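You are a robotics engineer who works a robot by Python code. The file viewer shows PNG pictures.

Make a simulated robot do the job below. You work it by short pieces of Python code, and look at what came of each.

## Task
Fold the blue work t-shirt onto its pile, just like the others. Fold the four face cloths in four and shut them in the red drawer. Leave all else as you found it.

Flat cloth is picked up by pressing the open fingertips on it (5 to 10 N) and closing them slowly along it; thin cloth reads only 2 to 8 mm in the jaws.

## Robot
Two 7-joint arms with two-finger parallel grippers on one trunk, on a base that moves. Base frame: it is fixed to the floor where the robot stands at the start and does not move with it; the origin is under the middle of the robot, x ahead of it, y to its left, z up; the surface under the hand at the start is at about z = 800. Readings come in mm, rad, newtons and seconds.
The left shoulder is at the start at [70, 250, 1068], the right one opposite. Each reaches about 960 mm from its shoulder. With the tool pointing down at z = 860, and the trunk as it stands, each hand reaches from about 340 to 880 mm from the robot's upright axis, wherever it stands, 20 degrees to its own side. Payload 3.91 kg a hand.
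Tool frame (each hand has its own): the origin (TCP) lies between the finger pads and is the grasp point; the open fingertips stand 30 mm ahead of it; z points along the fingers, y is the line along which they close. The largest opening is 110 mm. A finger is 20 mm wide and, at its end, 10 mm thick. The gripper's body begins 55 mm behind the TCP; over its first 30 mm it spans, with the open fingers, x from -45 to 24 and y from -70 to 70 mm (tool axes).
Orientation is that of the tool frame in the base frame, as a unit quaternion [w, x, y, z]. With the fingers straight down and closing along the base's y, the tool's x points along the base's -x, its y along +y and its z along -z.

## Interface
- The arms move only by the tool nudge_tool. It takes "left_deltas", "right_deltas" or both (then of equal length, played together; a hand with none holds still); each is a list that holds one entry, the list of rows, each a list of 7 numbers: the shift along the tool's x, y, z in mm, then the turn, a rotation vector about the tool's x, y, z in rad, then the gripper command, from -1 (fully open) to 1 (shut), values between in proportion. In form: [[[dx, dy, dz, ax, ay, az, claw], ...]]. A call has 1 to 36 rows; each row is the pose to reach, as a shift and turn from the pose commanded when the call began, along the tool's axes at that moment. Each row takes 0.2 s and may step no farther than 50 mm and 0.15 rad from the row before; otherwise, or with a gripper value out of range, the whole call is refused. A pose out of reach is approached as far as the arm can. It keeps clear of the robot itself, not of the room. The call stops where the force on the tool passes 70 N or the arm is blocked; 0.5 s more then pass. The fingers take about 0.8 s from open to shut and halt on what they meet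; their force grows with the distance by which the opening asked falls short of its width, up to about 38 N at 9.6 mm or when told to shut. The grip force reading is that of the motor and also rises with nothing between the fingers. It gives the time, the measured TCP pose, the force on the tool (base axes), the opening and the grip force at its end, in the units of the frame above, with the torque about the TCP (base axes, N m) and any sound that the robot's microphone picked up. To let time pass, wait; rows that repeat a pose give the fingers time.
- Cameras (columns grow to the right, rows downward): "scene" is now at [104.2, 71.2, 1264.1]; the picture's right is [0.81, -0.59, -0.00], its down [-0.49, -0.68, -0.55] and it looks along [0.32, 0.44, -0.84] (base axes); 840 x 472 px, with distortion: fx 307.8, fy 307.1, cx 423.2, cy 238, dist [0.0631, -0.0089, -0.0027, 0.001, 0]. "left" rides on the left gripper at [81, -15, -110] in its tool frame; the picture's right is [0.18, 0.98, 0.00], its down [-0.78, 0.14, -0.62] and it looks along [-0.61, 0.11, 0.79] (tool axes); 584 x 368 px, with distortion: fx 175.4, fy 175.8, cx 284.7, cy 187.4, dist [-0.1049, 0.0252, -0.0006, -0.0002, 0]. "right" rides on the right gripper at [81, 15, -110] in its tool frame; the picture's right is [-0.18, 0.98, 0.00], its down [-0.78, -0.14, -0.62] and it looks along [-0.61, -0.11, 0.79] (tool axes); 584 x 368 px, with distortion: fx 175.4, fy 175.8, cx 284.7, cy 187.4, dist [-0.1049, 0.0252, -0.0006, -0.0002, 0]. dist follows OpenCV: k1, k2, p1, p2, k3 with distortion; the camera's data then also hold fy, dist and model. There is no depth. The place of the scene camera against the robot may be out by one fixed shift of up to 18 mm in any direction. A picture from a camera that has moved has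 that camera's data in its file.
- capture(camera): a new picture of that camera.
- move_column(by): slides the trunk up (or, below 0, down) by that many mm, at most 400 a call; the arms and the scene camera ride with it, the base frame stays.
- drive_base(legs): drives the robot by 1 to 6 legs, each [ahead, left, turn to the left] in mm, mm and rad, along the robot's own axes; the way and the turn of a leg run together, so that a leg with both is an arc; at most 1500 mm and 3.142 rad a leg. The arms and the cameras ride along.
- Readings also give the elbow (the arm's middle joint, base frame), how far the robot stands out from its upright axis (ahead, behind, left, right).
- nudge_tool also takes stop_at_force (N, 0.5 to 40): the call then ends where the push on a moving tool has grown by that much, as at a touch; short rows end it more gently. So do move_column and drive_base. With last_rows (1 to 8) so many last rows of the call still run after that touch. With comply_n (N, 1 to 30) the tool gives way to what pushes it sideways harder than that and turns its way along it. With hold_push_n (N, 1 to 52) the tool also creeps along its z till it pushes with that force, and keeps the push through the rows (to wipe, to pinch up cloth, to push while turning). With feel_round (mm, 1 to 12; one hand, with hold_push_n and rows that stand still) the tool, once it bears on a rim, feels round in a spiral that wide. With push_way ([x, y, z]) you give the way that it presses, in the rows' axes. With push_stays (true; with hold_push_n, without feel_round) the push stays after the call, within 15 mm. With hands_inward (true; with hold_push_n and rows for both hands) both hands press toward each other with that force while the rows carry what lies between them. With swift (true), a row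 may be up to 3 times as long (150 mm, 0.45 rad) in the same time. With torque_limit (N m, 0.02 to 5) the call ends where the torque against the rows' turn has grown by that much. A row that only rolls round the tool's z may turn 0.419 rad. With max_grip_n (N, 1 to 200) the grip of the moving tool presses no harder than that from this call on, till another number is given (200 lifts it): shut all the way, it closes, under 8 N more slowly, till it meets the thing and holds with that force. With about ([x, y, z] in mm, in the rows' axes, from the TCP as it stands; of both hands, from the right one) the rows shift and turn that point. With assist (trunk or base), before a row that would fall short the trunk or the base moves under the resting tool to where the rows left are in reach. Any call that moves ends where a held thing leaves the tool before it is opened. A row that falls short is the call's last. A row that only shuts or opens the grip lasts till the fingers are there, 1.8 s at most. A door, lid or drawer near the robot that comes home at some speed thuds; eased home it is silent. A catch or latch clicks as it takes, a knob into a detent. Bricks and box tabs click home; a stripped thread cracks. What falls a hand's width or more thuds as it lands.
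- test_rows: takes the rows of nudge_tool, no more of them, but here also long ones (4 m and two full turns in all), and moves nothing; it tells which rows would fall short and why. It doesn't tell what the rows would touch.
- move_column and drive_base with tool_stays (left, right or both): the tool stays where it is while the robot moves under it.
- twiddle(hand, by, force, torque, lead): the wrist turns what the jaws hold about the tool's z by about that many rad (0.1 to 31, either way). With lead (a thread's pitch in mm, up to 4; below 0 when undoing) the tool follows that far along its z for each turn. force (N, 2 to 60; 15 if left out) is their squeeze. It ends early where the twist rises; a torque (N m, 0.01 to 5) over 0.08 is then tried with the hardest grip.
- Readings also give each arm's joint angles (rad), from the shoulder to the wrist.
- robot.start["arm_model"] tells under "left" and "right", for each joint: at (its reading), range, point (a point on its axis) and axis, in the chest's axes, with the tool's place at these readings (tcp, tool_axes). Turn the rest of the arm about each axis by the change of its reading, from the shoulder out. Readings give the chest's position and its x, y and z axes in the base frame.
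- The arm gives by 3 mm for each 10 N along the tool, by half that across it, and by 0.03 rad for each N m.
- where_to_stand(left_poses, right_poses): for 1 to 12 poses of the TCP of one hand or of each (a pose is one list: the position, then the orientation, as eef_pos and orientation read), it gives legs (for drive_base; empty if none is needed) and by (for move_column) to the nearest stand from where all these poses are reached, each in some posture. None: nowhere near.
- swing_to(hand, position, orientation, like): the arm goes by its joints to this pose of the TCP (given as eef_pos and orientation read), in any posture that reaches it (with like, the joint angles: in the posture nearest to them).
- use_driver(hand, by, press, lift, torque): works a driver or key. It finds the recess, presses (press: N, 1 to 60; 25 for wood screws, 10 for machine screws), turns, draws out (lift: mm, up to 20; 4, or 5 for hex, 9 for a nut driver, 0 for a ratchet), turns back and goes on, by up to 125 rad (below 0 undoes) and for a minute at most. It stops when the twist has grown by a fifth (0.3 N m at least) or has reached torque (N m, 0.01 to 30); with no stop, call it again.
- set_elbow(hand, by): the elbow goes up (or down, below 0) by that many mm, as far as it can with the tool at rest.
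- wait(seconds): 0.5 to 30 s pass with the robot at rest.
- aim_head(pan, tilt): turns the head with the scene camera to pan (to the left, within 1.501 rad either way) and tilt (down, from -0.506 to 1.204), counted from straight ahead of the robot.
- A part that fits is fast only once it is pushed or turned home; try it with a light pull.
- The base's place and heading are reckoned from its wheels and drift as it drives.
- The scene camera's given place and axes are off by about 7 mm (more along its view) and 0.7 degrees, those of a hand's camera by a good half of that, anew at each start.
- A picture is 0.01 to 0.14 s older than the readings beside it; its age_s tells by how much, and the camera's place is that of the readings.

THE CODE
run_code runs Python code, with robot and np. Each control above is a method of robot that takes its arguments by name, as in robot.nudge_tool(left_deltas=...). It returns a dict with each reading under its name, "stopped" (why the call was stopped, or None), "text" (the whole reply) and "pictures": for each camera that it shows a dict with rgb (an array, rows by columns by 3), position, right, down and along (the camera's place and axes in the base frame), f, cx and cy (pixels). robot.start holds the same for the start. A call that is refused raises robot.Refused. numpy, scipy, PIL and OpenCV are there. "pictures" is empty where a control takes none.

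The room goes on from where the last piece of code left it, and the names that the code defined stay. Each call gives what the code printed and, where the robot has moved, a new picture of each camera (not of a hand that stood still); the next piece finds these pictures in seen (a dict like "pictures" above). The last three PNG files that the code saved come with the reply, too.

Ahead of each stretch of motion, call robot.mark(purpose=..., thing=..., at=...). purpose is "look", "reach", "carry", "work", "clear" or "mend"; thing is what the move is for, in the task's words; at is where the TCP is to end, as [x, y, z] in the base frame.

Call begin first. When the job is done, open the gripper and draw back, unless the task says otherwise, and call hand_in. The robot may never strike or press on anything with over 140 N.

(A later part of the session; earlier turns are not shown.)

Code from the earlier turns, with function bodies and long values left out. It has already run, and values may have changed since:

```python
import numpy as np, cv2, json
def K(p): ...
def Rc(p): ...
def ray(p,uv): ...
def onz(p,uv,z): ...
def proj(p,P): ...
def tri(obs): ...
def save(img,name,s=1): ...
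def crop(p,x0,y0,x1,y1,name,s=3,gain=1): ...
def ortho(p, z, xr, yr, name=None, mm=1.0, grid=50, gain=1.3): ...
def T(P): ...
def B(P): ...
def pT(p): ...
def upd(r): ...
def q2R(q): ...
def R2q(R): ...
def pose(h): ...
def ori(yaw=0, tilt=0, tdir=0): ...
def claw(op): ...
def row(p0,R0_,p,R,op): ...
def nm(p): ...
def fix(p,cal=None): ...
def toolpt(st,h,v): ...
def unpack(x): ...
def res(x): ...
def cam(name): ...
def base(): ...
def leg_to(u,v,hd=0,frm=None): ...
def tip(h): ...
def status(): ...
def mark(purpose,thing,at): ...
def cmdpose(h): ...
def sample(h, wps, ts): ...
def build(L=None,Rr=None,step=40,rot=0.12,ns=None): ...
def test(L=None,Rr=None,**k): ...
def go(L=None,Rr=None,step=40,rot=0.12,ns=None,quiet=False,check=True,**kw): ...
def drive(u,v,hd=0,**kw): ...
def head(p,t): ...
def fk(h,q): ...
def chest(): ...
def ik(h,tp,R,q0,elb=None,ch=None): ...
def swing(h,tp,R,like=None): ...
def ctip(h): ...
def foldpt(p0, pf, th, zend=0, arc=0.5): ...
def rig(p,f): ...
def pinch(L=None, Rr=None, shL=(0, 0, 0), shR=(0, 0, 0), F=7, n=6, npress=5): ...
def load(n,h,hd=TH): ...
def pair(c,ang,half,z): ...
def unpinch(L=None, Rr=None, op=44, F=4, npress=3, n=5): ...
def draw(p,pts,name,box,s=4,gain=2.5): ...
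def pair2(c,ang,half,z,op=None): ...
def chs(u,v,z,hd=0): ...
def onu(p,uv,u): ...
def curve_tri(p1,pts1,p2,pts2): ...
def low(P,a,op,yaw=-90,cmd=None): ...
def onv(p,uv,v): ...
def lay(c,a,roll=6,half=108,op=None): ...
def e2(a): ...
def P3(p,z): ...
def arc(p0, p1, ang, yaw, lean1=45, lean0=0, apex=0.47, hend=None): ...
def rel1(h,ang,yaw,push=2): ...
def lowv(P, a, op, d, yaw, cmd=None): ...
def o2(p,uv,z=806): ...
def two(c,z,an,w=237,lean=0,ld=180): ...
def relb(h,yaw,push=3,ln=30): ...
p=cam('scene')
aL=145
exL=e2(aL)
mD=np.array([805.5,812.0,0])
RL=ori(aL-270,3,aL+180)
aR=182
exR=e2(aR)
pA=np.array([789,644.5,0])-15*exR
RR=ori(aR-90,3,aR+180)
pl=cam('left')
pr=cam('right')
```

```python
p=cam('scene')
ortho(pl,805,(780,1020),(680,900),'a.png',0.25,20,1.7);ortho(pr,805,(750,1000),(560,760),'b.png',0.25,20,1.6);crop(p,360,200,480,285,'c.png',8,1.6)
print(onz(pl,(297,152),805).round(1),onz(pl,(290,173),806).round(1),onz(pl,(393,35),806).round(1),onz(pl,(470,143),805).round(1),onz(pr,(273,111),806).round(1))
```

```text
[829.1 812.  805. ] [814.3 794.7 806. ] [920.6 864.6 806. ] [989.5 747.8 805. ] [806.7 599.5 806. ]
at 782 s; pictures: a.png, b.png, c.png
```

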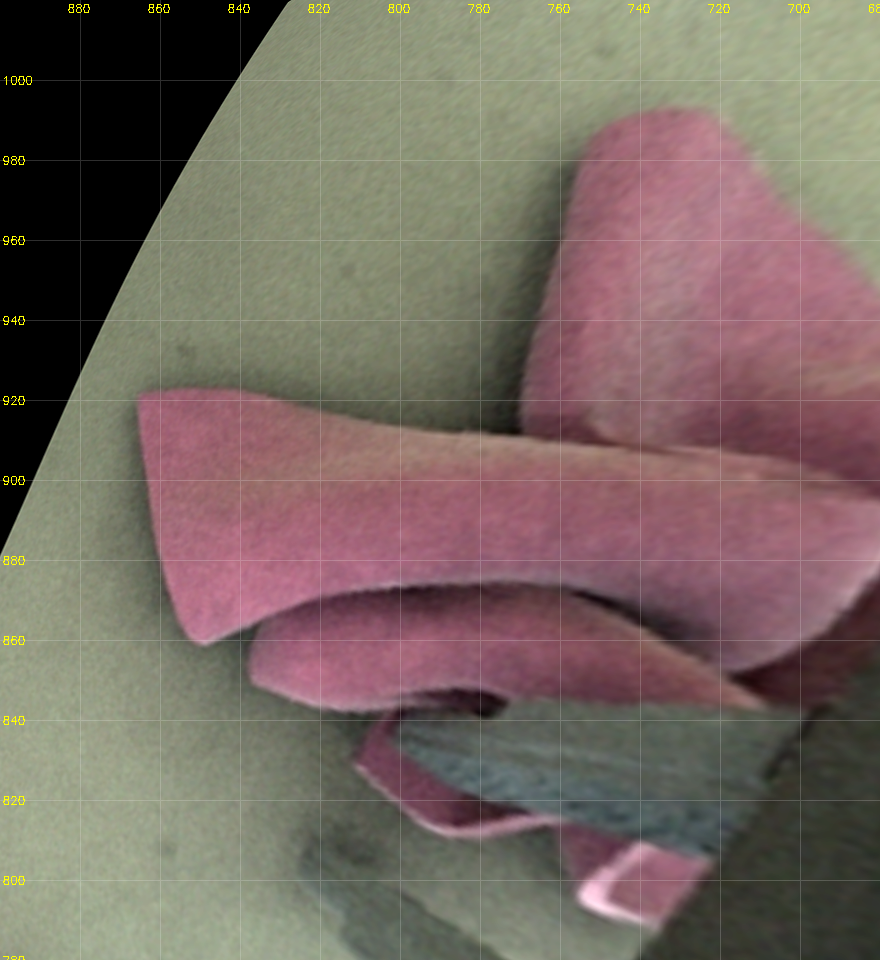

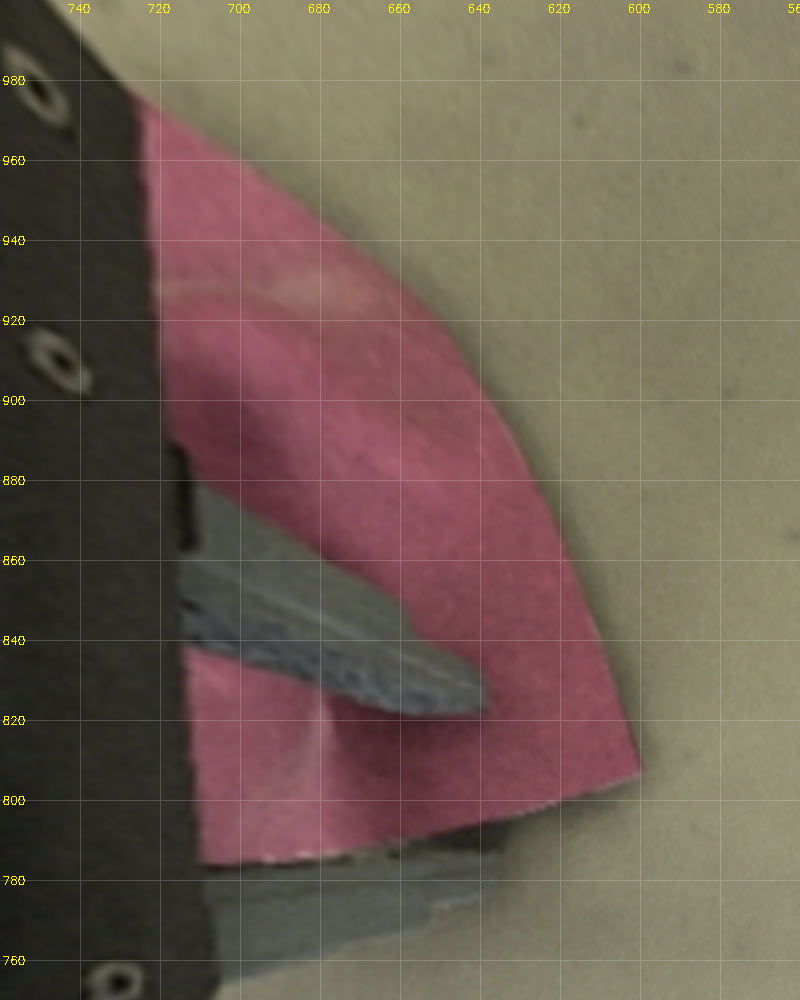

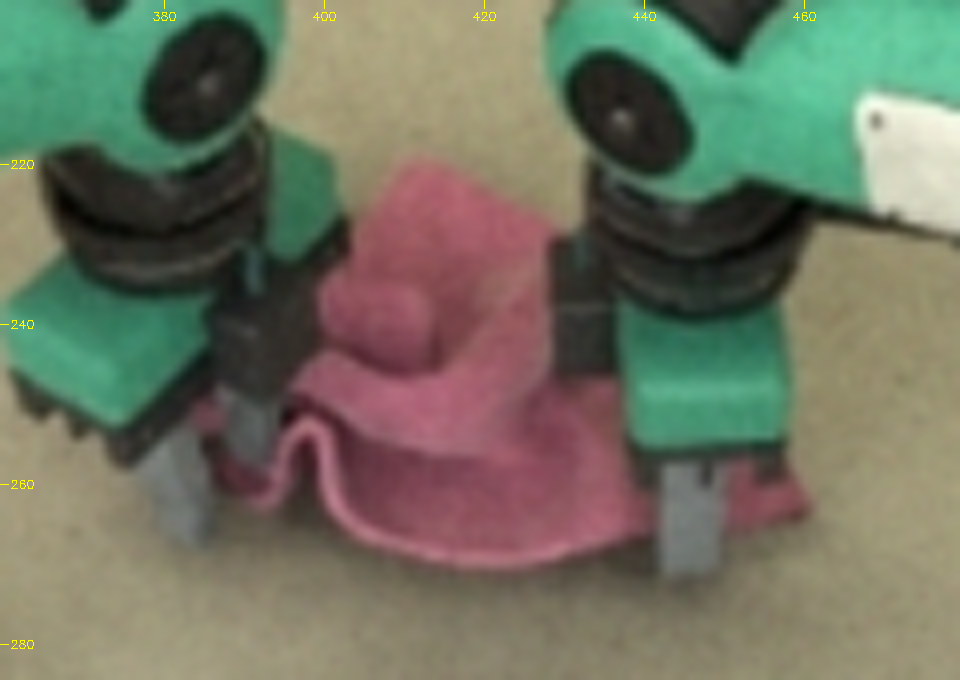

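```python
aL=141;exL=e2(aL);a=ctip('left');a[2]=810
aR=193;exR=e2(aR);pA=np.array([818,619,813.]);RR=ori(aR-90,3,aR+180)
RL7=ori(aL-270,7,aL+180)
c1=a-12.5*exL
go([(c1,RL7,2),(None,None,2)],[(pA,RR,34),(None,None,34)],ns=[4,2],quiet=True)
t=ctip('left')+2*pose('left')[1][:,2]
go([(t,),(t,),(t-11*exL,None,24),(None,None,24)],None,ns=[1,4,6,2],hold_push_n=4)
pl=cam('left');pr=cam('right')
crop(pl,210,90,370,220,'a.png',6,1.6);crop(pr,210,90,370,220,'b.png',6,1.6)
```

```text
t 786.7 stopped None base [114.645, 699.436, 0.001] chest z 1249.8
left tip [834.3 790.1 807.6] z [0.09, -0.08, -0.99] yaw -129 F [-1.2  0.8  2.8] open 24.1 grip 0.0 elbow [ 559.4 1054.6 1148.1] q [1.31, 0.31, -1.73, 1.11, 1.42, -1.13, -1.4]
right tip [817.9 619.1 812.5] z [0.05, 0.01, -1.0] yaw 103 F [ 0.3 -0.2  0.7] open 32.5 grip 0.1 elbow [ 555.5  353.3 1126. ] q [1.25, 0.3, -1.59, 1.13, 1.3, -1.29, -0.92]
["left joints allow a turn about the tool's z of: [1.571, -4.538]"]
at 787 s; pictures: scene, right, left, a.png, b.png
```

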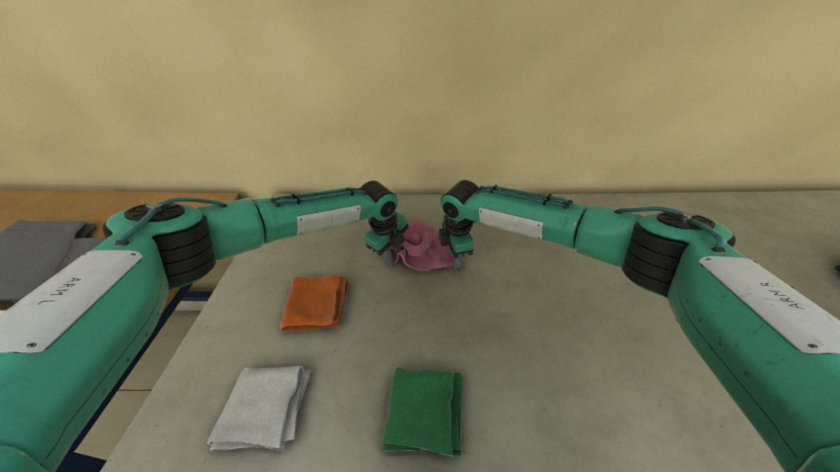

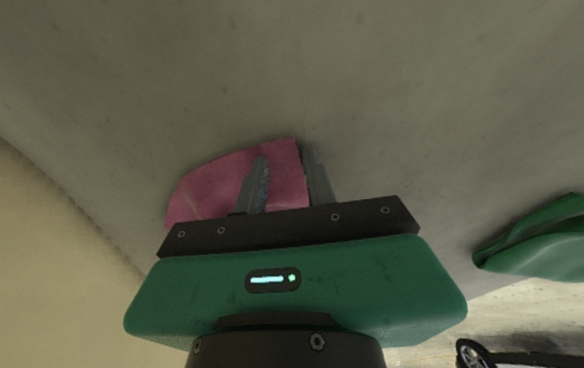

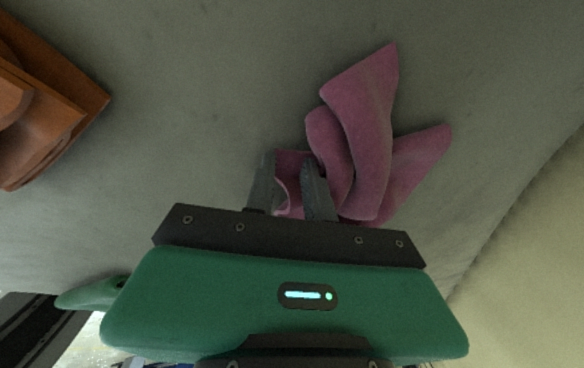

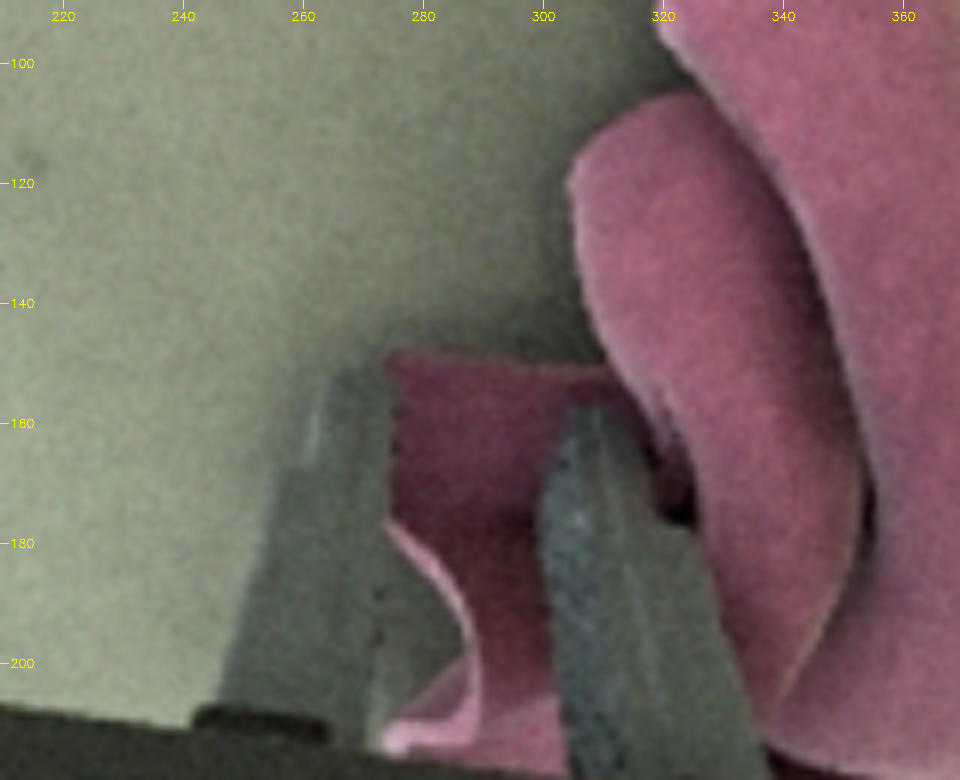

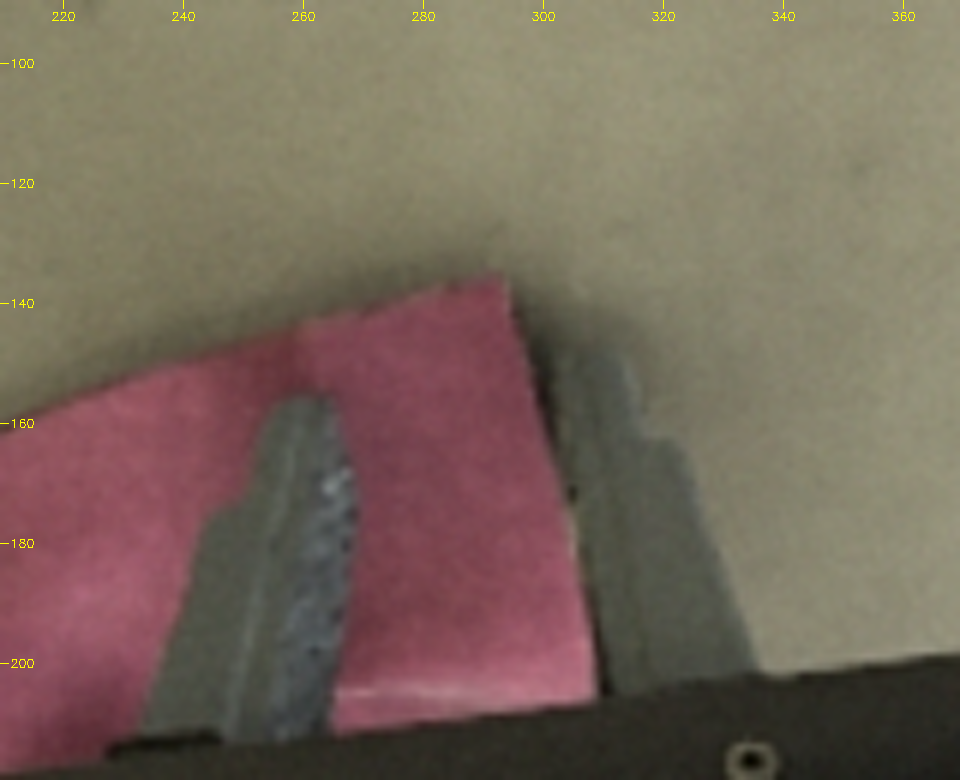

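```python
a=ctip('left');RL=ori(aL-270,3,aL+180)
b=ctip('right')
mark('reach','pink face cloth',a)
go([(P3(a[:2],811),None,24),(P3((a+5*exL)[:2],811),RL,33)],[(b,),(b-1.5*exR-3*e2(103),None,34)],ns=[1,3],quiet=True)
pinch(True,True,-14*exL,-14*exR,F=6)
go([(None,None,0)],[(None,None,0)],ns=[1])
pl=cam('left');pr=cam('right')
crop(pl,210,90,370,220,'a.png',6,1.6);crop(pr,210,90,370,220,'b.png',6,1.6)
```

```text
t 791.1 stopped None base [114.645, 699.436, 0.001] chest z 1250.0
left tip [840.8 784.1 805.8] z [0.04, -0.04, -1.0] yaw -129 F [-1.6  2.1  6.2] open 7.8 grip 4.6 elbow [ 565.8 1025.7 1145. ] q [1.31, 0.24, -1.72, 0.99, 1.46, -1.2, -1.47]
right tip [833.9 619.1 808.7] z [0.06, 0.01, -1.0] yaw 103 F [-0.6 -0.7  5.2] open 4.2 grip 37.6 elbow [ 558.3  368.4 1123. ] q [1.24, 0.26, -1.58, 1.04, 1.3, -1.28, -0.98]
["left joints allow a turn about the tool's z of: [1.396, -4.538]", "right joints allow a turn about the tool's z of: [4.538, -1.92]"]
t 791.4 stopped None base [114.645, 699.436, 0.001] chest z 1250.0
left tip [840.8 784.  805.9] z [0.04, -0.04, -1.0] yaw -129 F [-1.6  2.2  6.2] open 7.8 grip 4.2 elbow [ 565.8 1025.7 1145. ] q [1.31, 0.24, -1.72, 0.99, 1.46, -1.2, -1.47]
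right tip [834.  619.2 808.7] z [0.06, 0.01, -1.0] yaw 103 F [-0.6 -0.6  4.7] open 4.2 grip 38.7 elbow [ 558.3  368.4 1123. ] q [1.24, 0.26, -1.58, 1.04, 1.3, -1.28, -0.98]
["left joints allow a turn about the tool's z of: [1.396, -4.538]", "right joints allow a turn about the tool's z of: [4.538, -1.92]"]
at 791 s; pictures: scene, right, left, a.png, b.png
```

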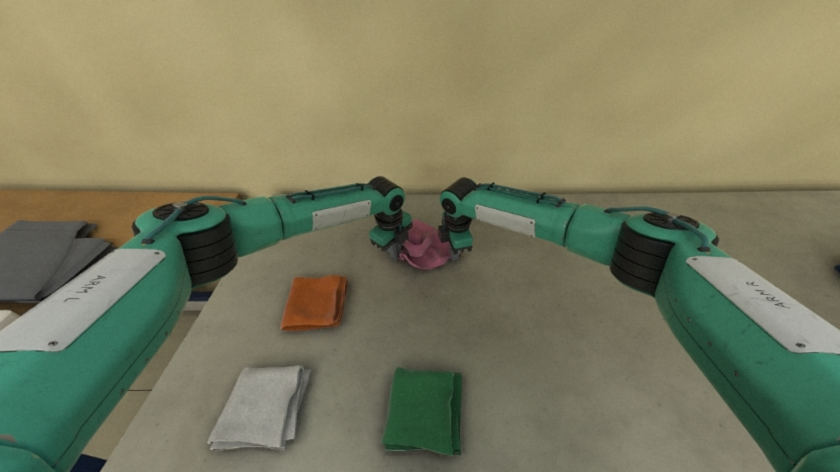

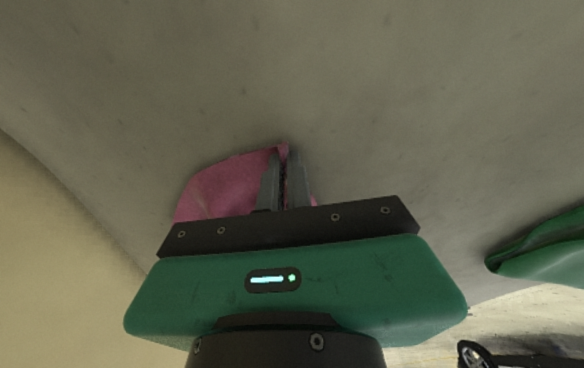

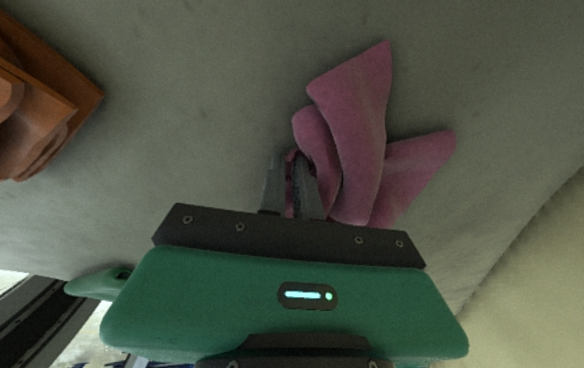

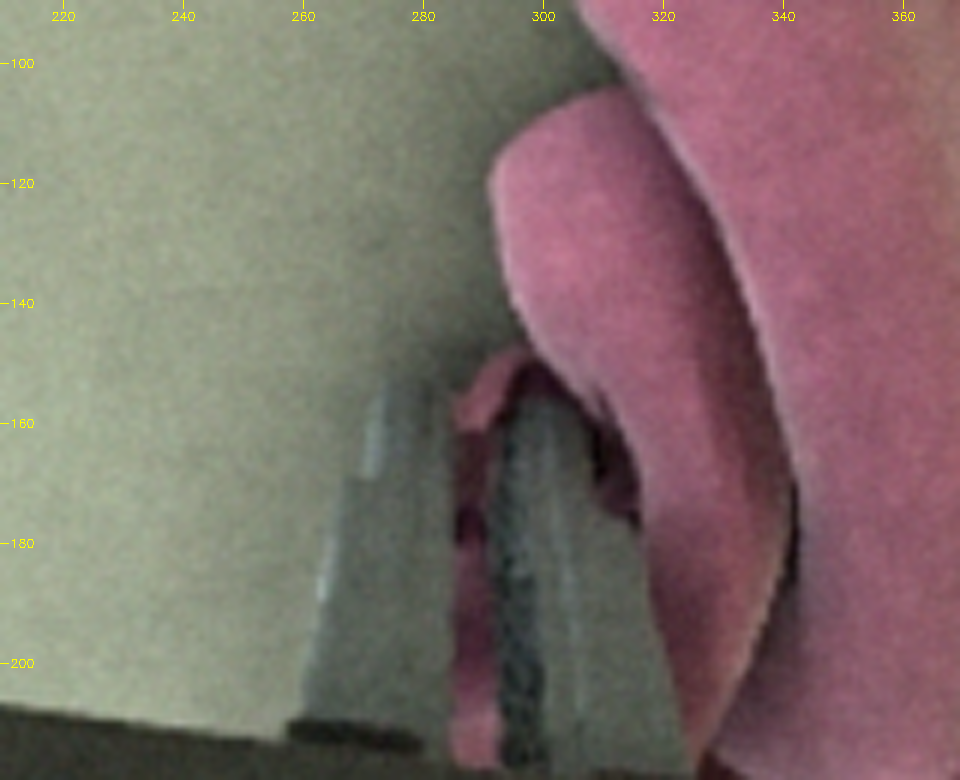

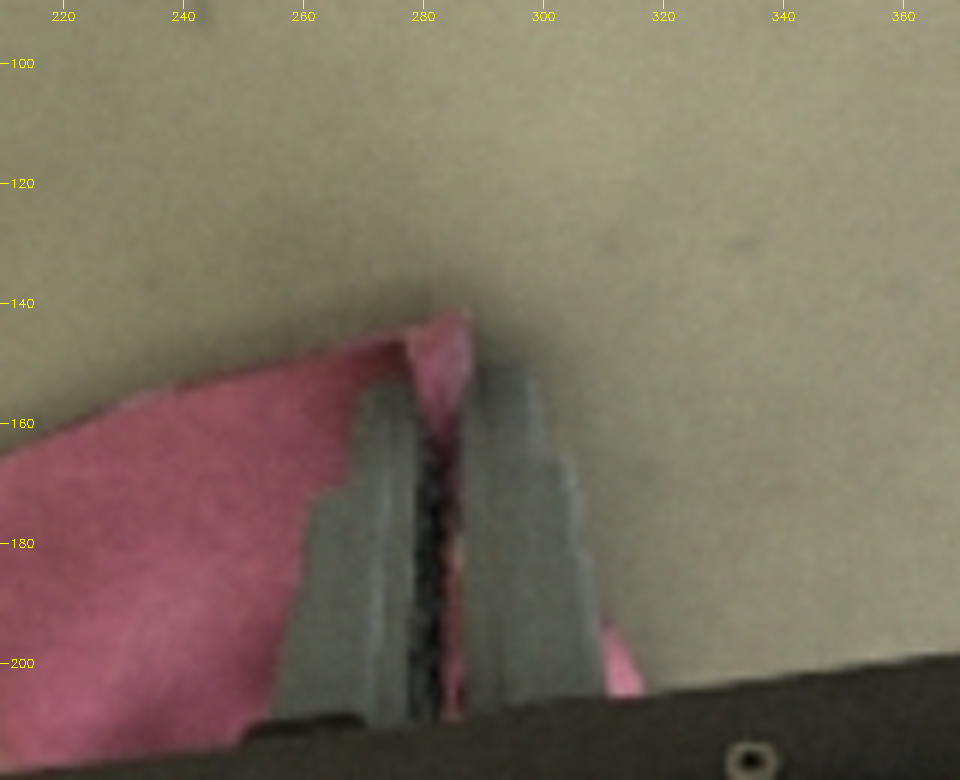

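```python
a=ctip('left');b=ctip('right')
mark('work','pink face cloth',(750,720,1100))
WL=[(P3(a[:2],808),None,0),((825,800,860),ori(-118,2,320),0),((785,828,975),ori(-98,0,0),0),two((750,720),1105,0,238)[0]]
WR=[(P3(b[:2],811),None,0),((822,613,860),ori(100,2,10),0),((785,603,975),ori(93,0,0),0),two((750,720),1105,0,238)[1]]
go(WL,WR,ns=[3,3,4,5])
p=cam('scene');crop(p,300,130,520,380,'a.png',4,1.4)
```

```text
t 794.8 stopped None base [114.645, 699.436, 0.001] chest z 1249.8
left tip [ 747.6  838.4 1105.4] z [0.01, -0.0, -1.0] yaw -90 F [-0.6 -2.7  0.1] open 3.9 grip 31.5 elbow [ 534.3 1144.4 1297.1] q [1.7, 0.55, -1.56, 1.58, 1.68, -1.64, -0.55]
right tip [ 750.6  600.5 1105.3] z [0.0, 0.01, -1.0] yaw 90 F [0.5 2.6 0.5] open 4.2 grip 38.1 elbow [ 553.4  289.2 1257.8] q [1.58, 0.47, -1.39, 1.54, 1.58, -1.75, -0.5]
["left joints allow a turn about the tool's z of: [2.443, -3.491]", "right joints allow a turn about the tool's z of: [3.491, -2.443]"]
at 795 s; pictures: scene, right, left, a.png
```

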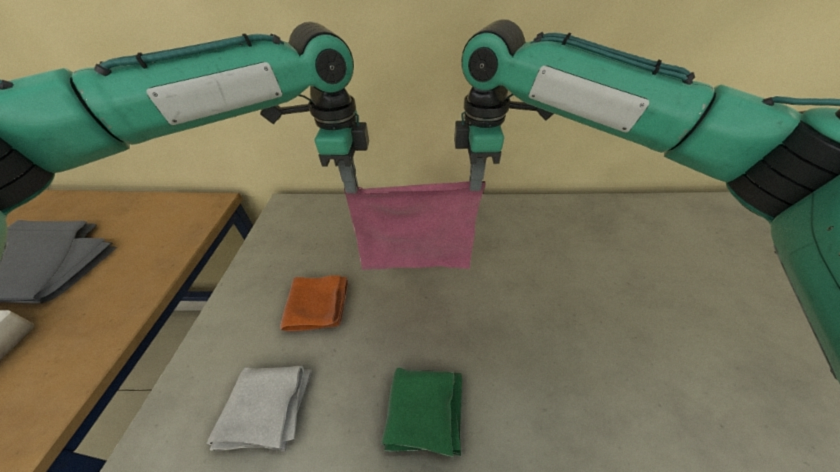

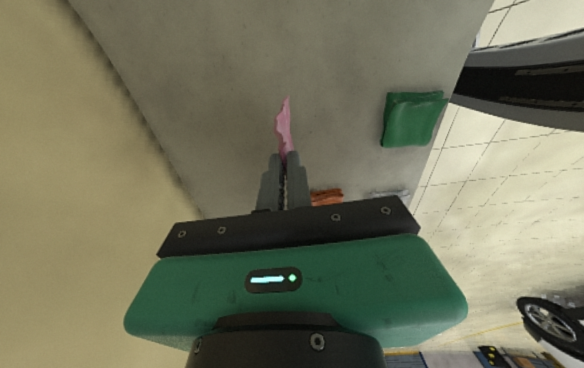

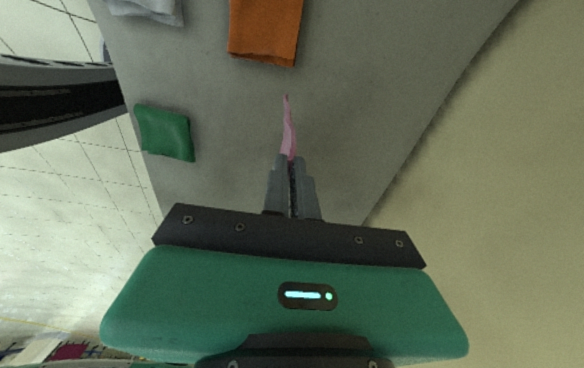

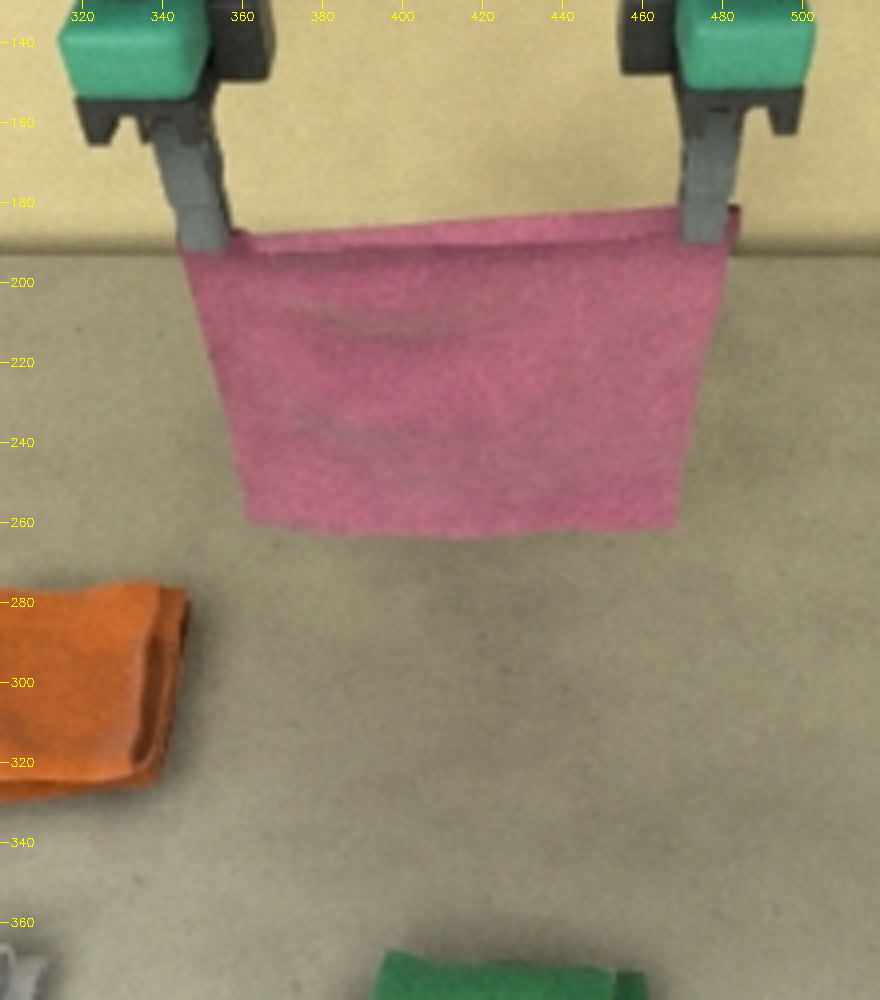

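```python
for uv in[(362,260),(469,261),(358,187),(484,181)]:print(onu(p,uv,750).round())
mark('work','pink face cloth',(595,720,903))
Ws=[two((750,720),1072,0,234),two((722,720),1032,0,234),two((662,720),968,0,234),two((595,720),903,0,234)]
go([w[0] for w in Ws],[w[1] for w in Ws],ns=[2,2,3,4])
p=cam('scene');pl=cam('left');pr=cam('right')
ortho(p,805,(520,800),(540,900),'a.png',0.4,20,1.4);ortho(pl,805,(520,800),(730,940),'b.png',0.4,20,1.4);ortho(pr,805,(520,800),(500,710),'c.png',0.4,20,1.4)
```

```text
[750. 848. 895.]
[750. 590. 887.]
[ 750.  821. 1110.]
[ 750.  583. 1120.]
t 798.4 stopped None base [114.645, 699.436, 0.001] chest z 1250.1
left tip [595.7 836.9 901.9] z [-0.0, 0.0, -1.0] yaw -90 F [-0.2 -1.2  0.3] open 3.9 grip 31.8 elbow [ 504.9 1188.3 1201.9] q [1.43, 0.68, -1.76, 2.03, 1.34, -1.37, -0.19]
right tip [594.3 601.1 902.8] z [-0.0, -0.01, -1.0] yaw 90 F [0.5 1.1 0.7] open 4.2 grip 38.2 elbow [ 514.   241.8 1151.1] q [1.27, 0.6, -1.58, 2.0, 1.27, -1.52, -0.16]
["left joints allow a turn about the tool's z of: [2.793, -3.491]", "right joints allow a turn about the tool's z of: [3.316, -2.793]"]
at 798 s; pictures: scene, right, left, a.png, b.png, c.png
```

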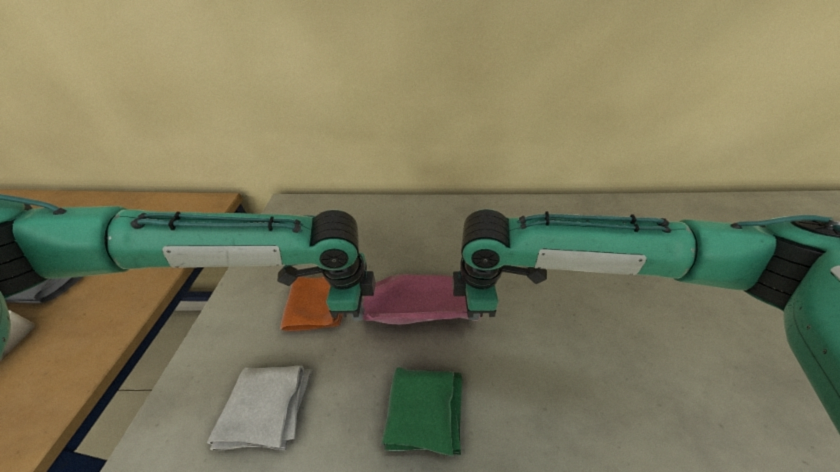

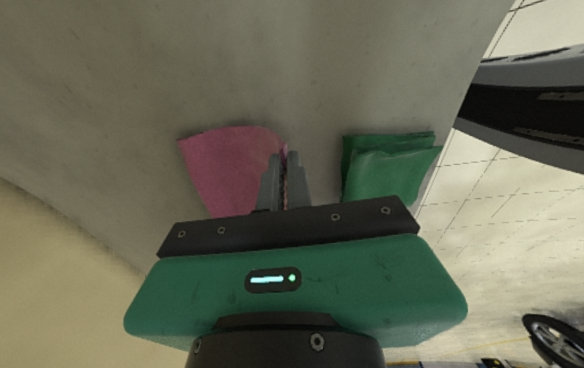

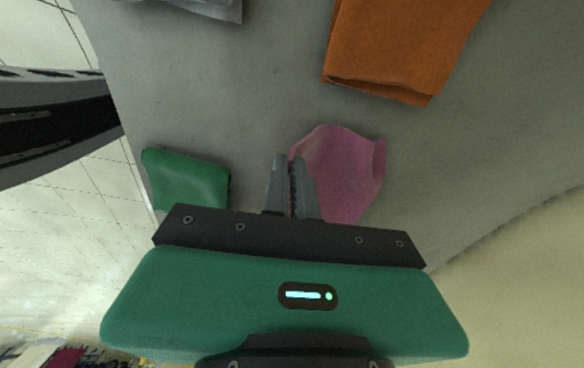

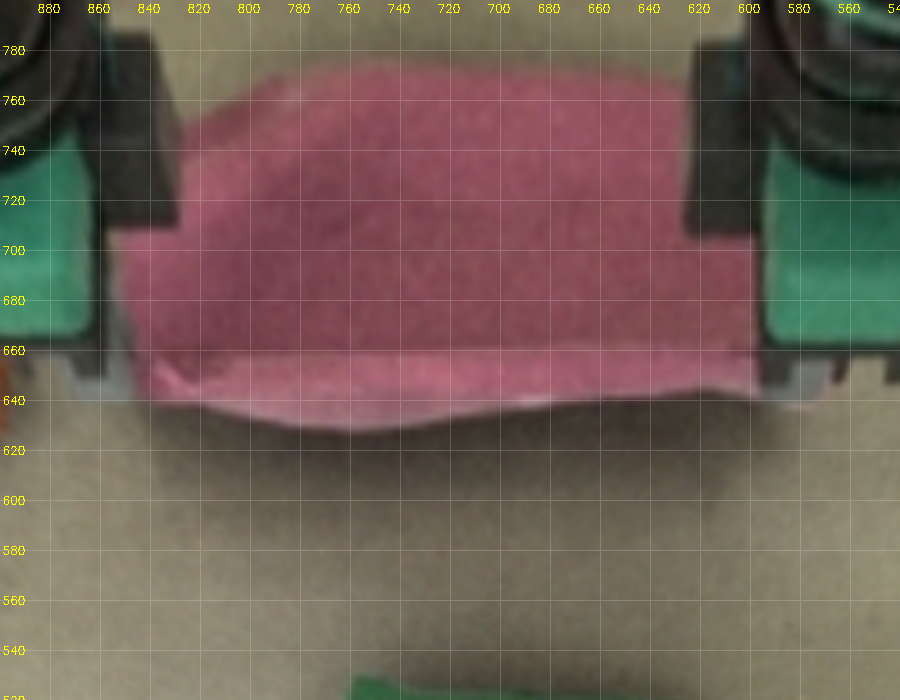

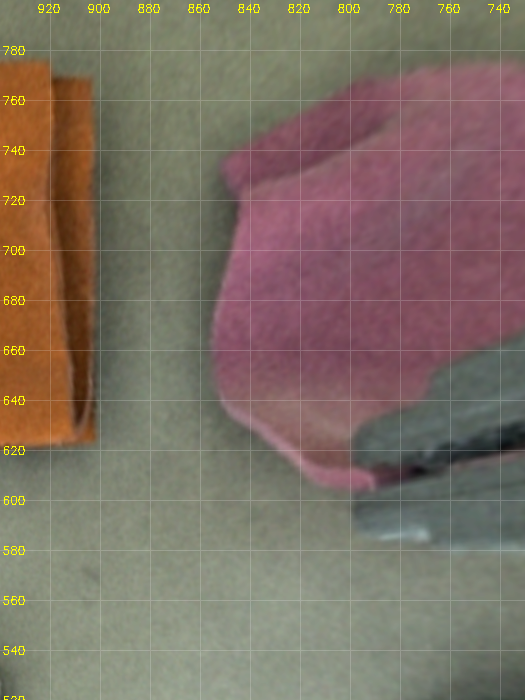

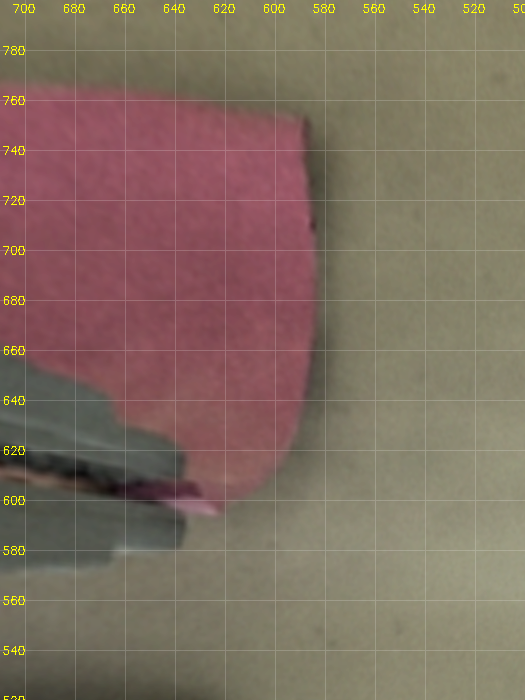

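```python
crop(pl,270,110,400,230,'a.png',8,1.6);crop(pr,165,110,305,230,'b.png',7,1.6);crop(p,345,260,490,335,'c.png',8,1.6)
```

```text
at 798 s; pictures: a.png, b.png, c.png
```

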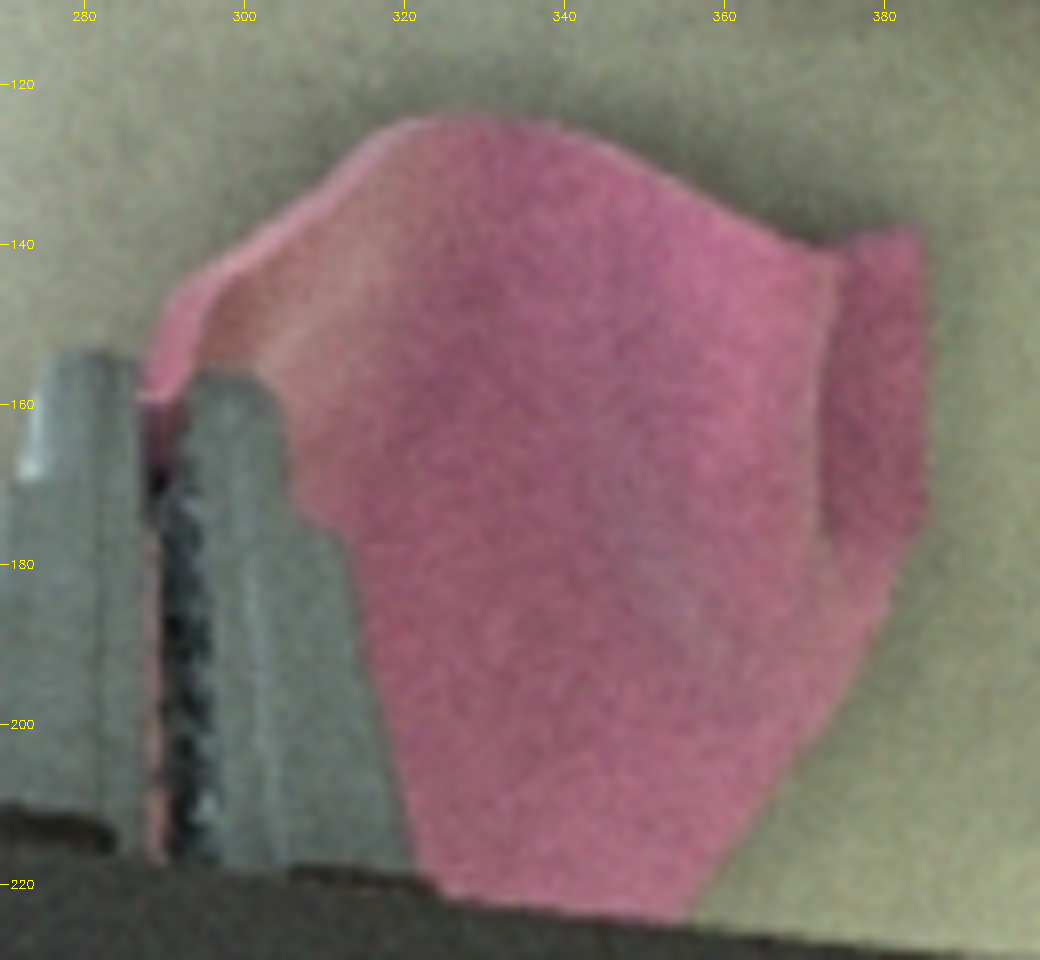

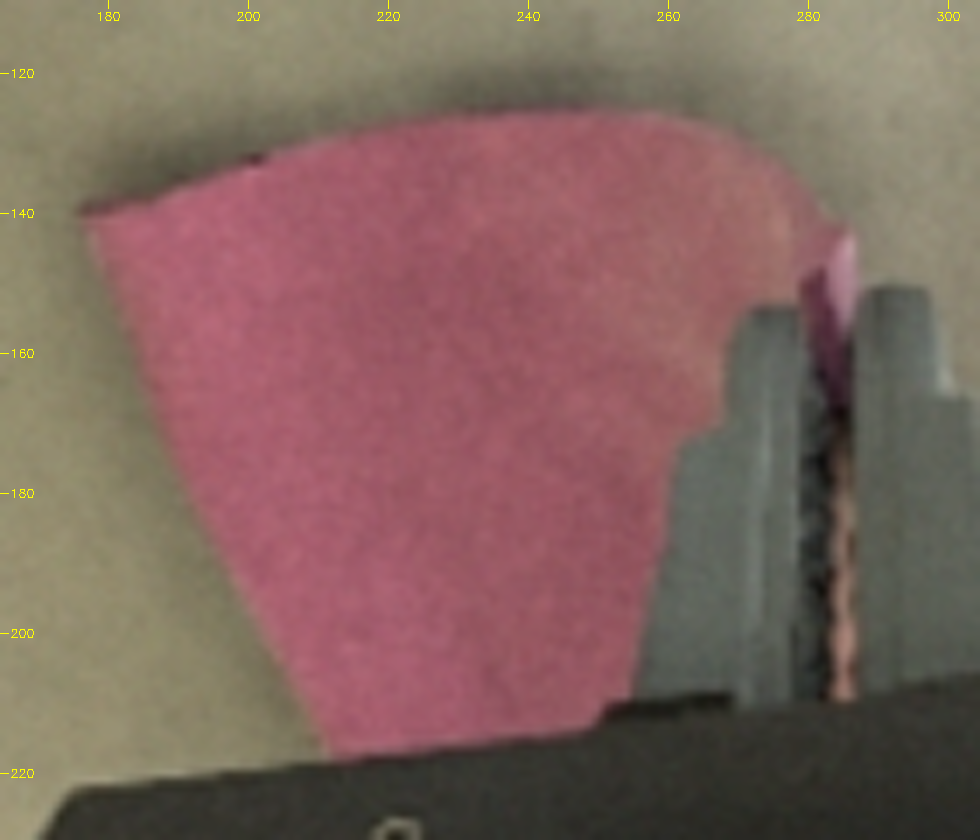

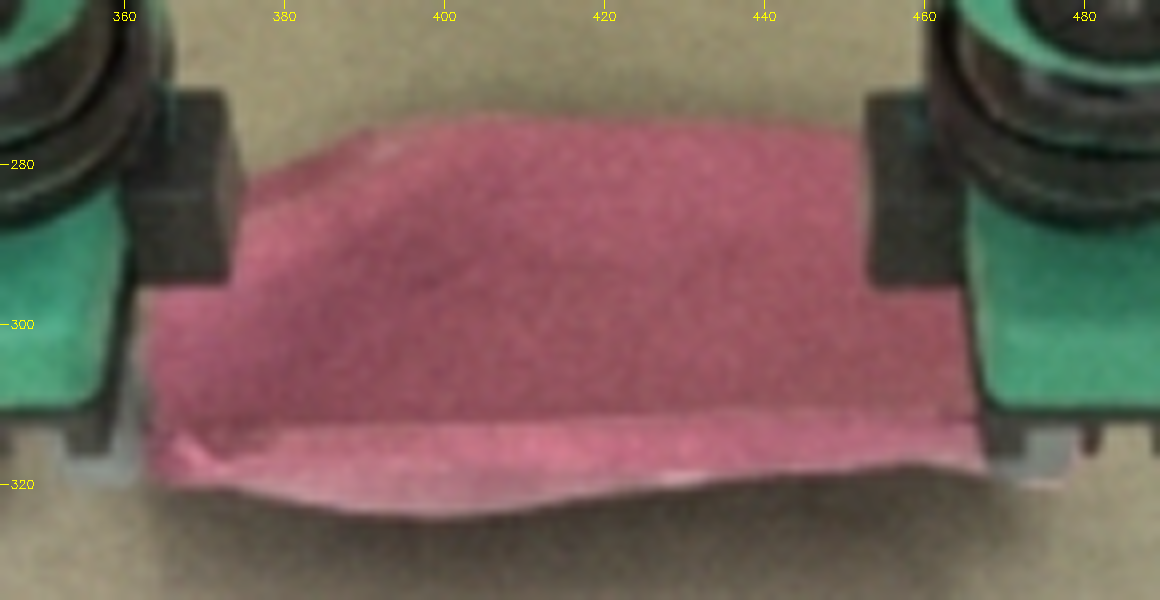

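```python
mark('mend','pink face cloth',(795,720,1085))
Ws=[two((690,720),1000,0,233),two((770,720),1072,0,233),two((795,720),1085,0,233)]
go([w[0] for w in Ws],[w[1] for w in Ws],ns=[4,4,4])
p=cam('scene');pl=cam('left');pr=cam('right');crop(p,330,170,500,290,'a.png',6,1.5);crop(pl,240,70,340,170,'b.png',7,1.6);crop(pr,240,70,340,170,'c.png',7,1.6)
```

```text
t 801.4 stopped None base [114.645, 699.436, 0.001] chest z 1251.6
left tip [ 794.8  837.  1085.7] z [0.0, -0.0, -1.0] yaw -90 F [-0.4 -0.2  0. ] open 3.9 grip 32.0 elbow [ 548.1 1117.7 1285.9] q [1.66, 0.48, -1.57, 1.4, 1.64, -1.62, -0.65]
right tip [ 796.   603.5 1084.3] z [-0.01, 0.01, -1.0] yaw 90 F [ 0.4 -0.2  0.7] open 4.2 grip 38.8 elbow [ 564.2  315.  1251.1] q [1.56, 0.39, -1.4, 1.36, 1.53, -1.73, -0.61]
["left joints allow a turn about the tool's z of: [2.269, -3.665]", "right joints allow a turn about the tool's z of: [3.665, -2.269]"]
at 802 s; pictures: scene, right, left, a.png, b.png, c.png
```

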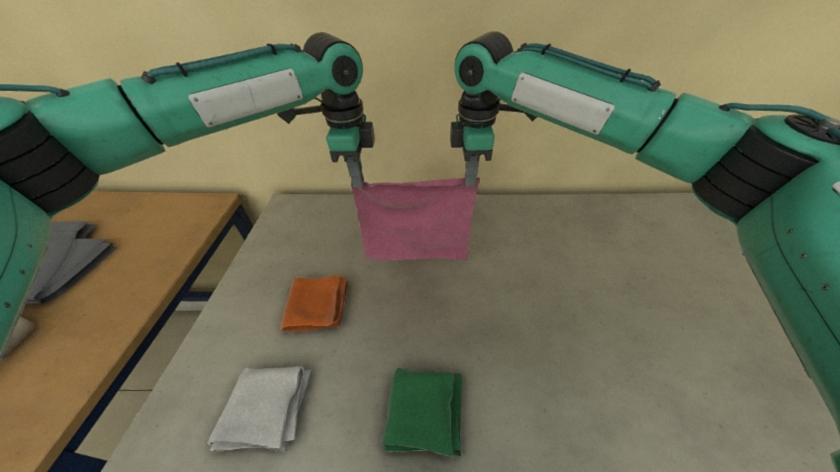

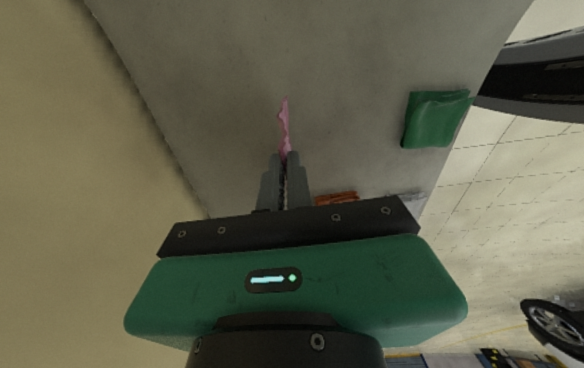

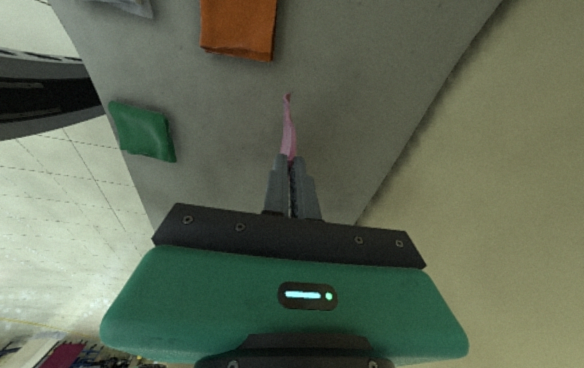

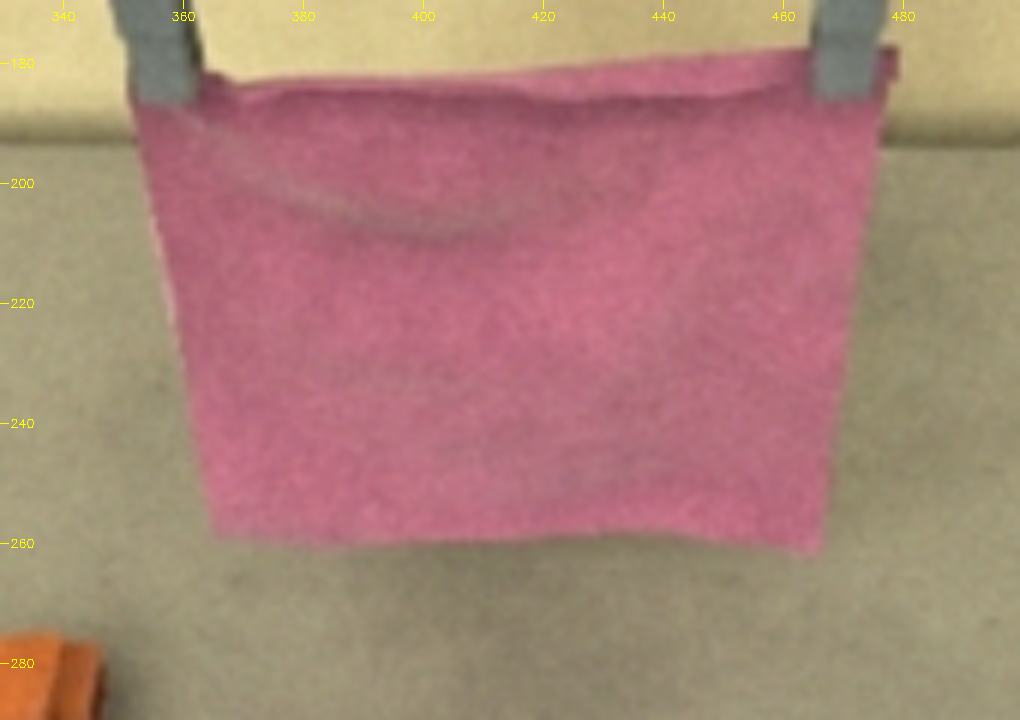

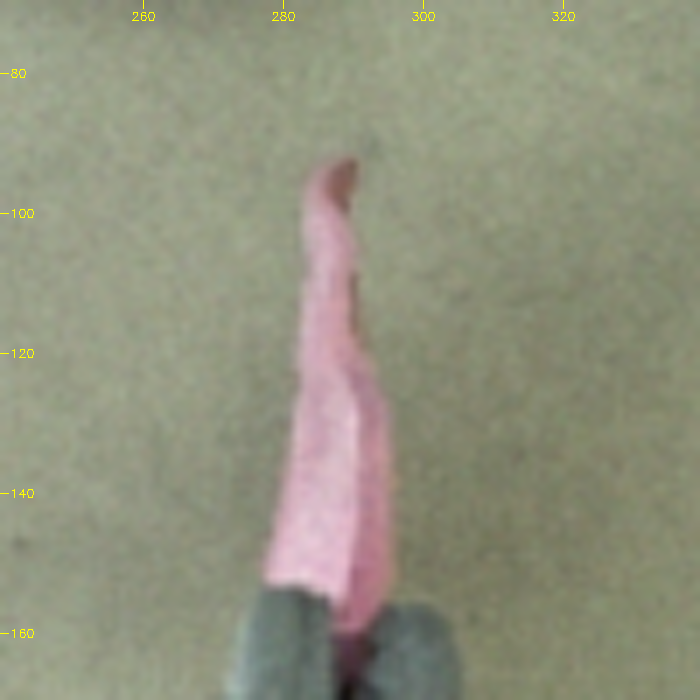

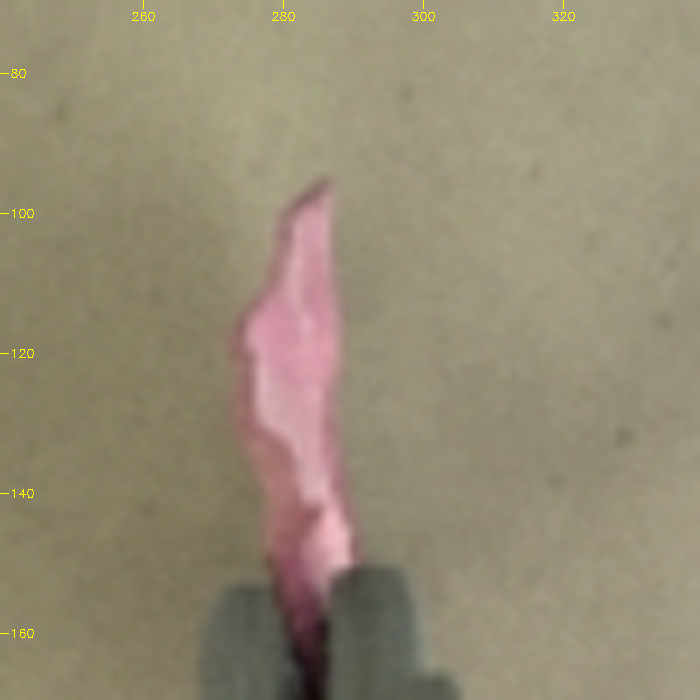

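```python
print(tri([(p,(365,259.5)),(pl,(290,92))]),tri([(p,(466,262)),(pr,(286.5,94.5))]))
print(onu(p,(365,259.5),795),onu(p,(466,262),795))
```

```text
(array([798.4, 858.3, 839.2]), [2.4, 2.4]) (array([786.9, 588.7, 839.9]), [0.7, 0.7])
[795.  854.7 844.9] [795.  587.8 830.6]
at 802 s; pictures: none, as the robot has not moved
```

```python
mark('work','pink face cloth',(595,720,903))
Ws=[two((795,720),1059,0,234),two((745,720),1030,0,234),two((665,720),972,0,234),two((595,720),903,0,234)]
go([w[0] for w in Ws],[w[1] for w in Ws],ns=[2,2,3,4])
p=cam('scene');pl=cam('left');pr=cam('right')
ortho(p,805,(520,820),(540,900),'a.png',0.4,20,1.4);ortho(pl,805,(520,820),(730,940),'b.png',0.4,20,1.4);ortho(pr,805,(520,820),(500,710),'c.png',0.4,20,1.4)
```

```text
t 805.4 stopped None base [114.645, 699.436, 0.001] chest z 1250.2
left tip [594.7 837.1 903. ] z [0.0, -0.0, -1.0] yaw -90 F [-0.5 -0.3  0.2] open 3.9 grip 31.7 elbow [ 504.5 1189.6 1202.1] q [1.43, 0.69, -1.76, 2.04, 1.34, -1.37, -0.18]
right tip [595.  602.6 902.3] z [0.01, -0.01, -1.0] yaw 90 F [0.4 0.5 0.6] open 4.2 grip 38.0 elbow [ 514.2  242.7 1150. ] q [1.27, 0.6, -1.58, 2.0, 1.26, -1.52, -0.15]
["left joints allow a turn about the tool's z of: [2.793, -3.491]", "right joints allow a turn about the tool's z of: [3.316, -2.793]"]
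at 806 s; pictures: scene, right, left, a.png, b.png, c.png
```

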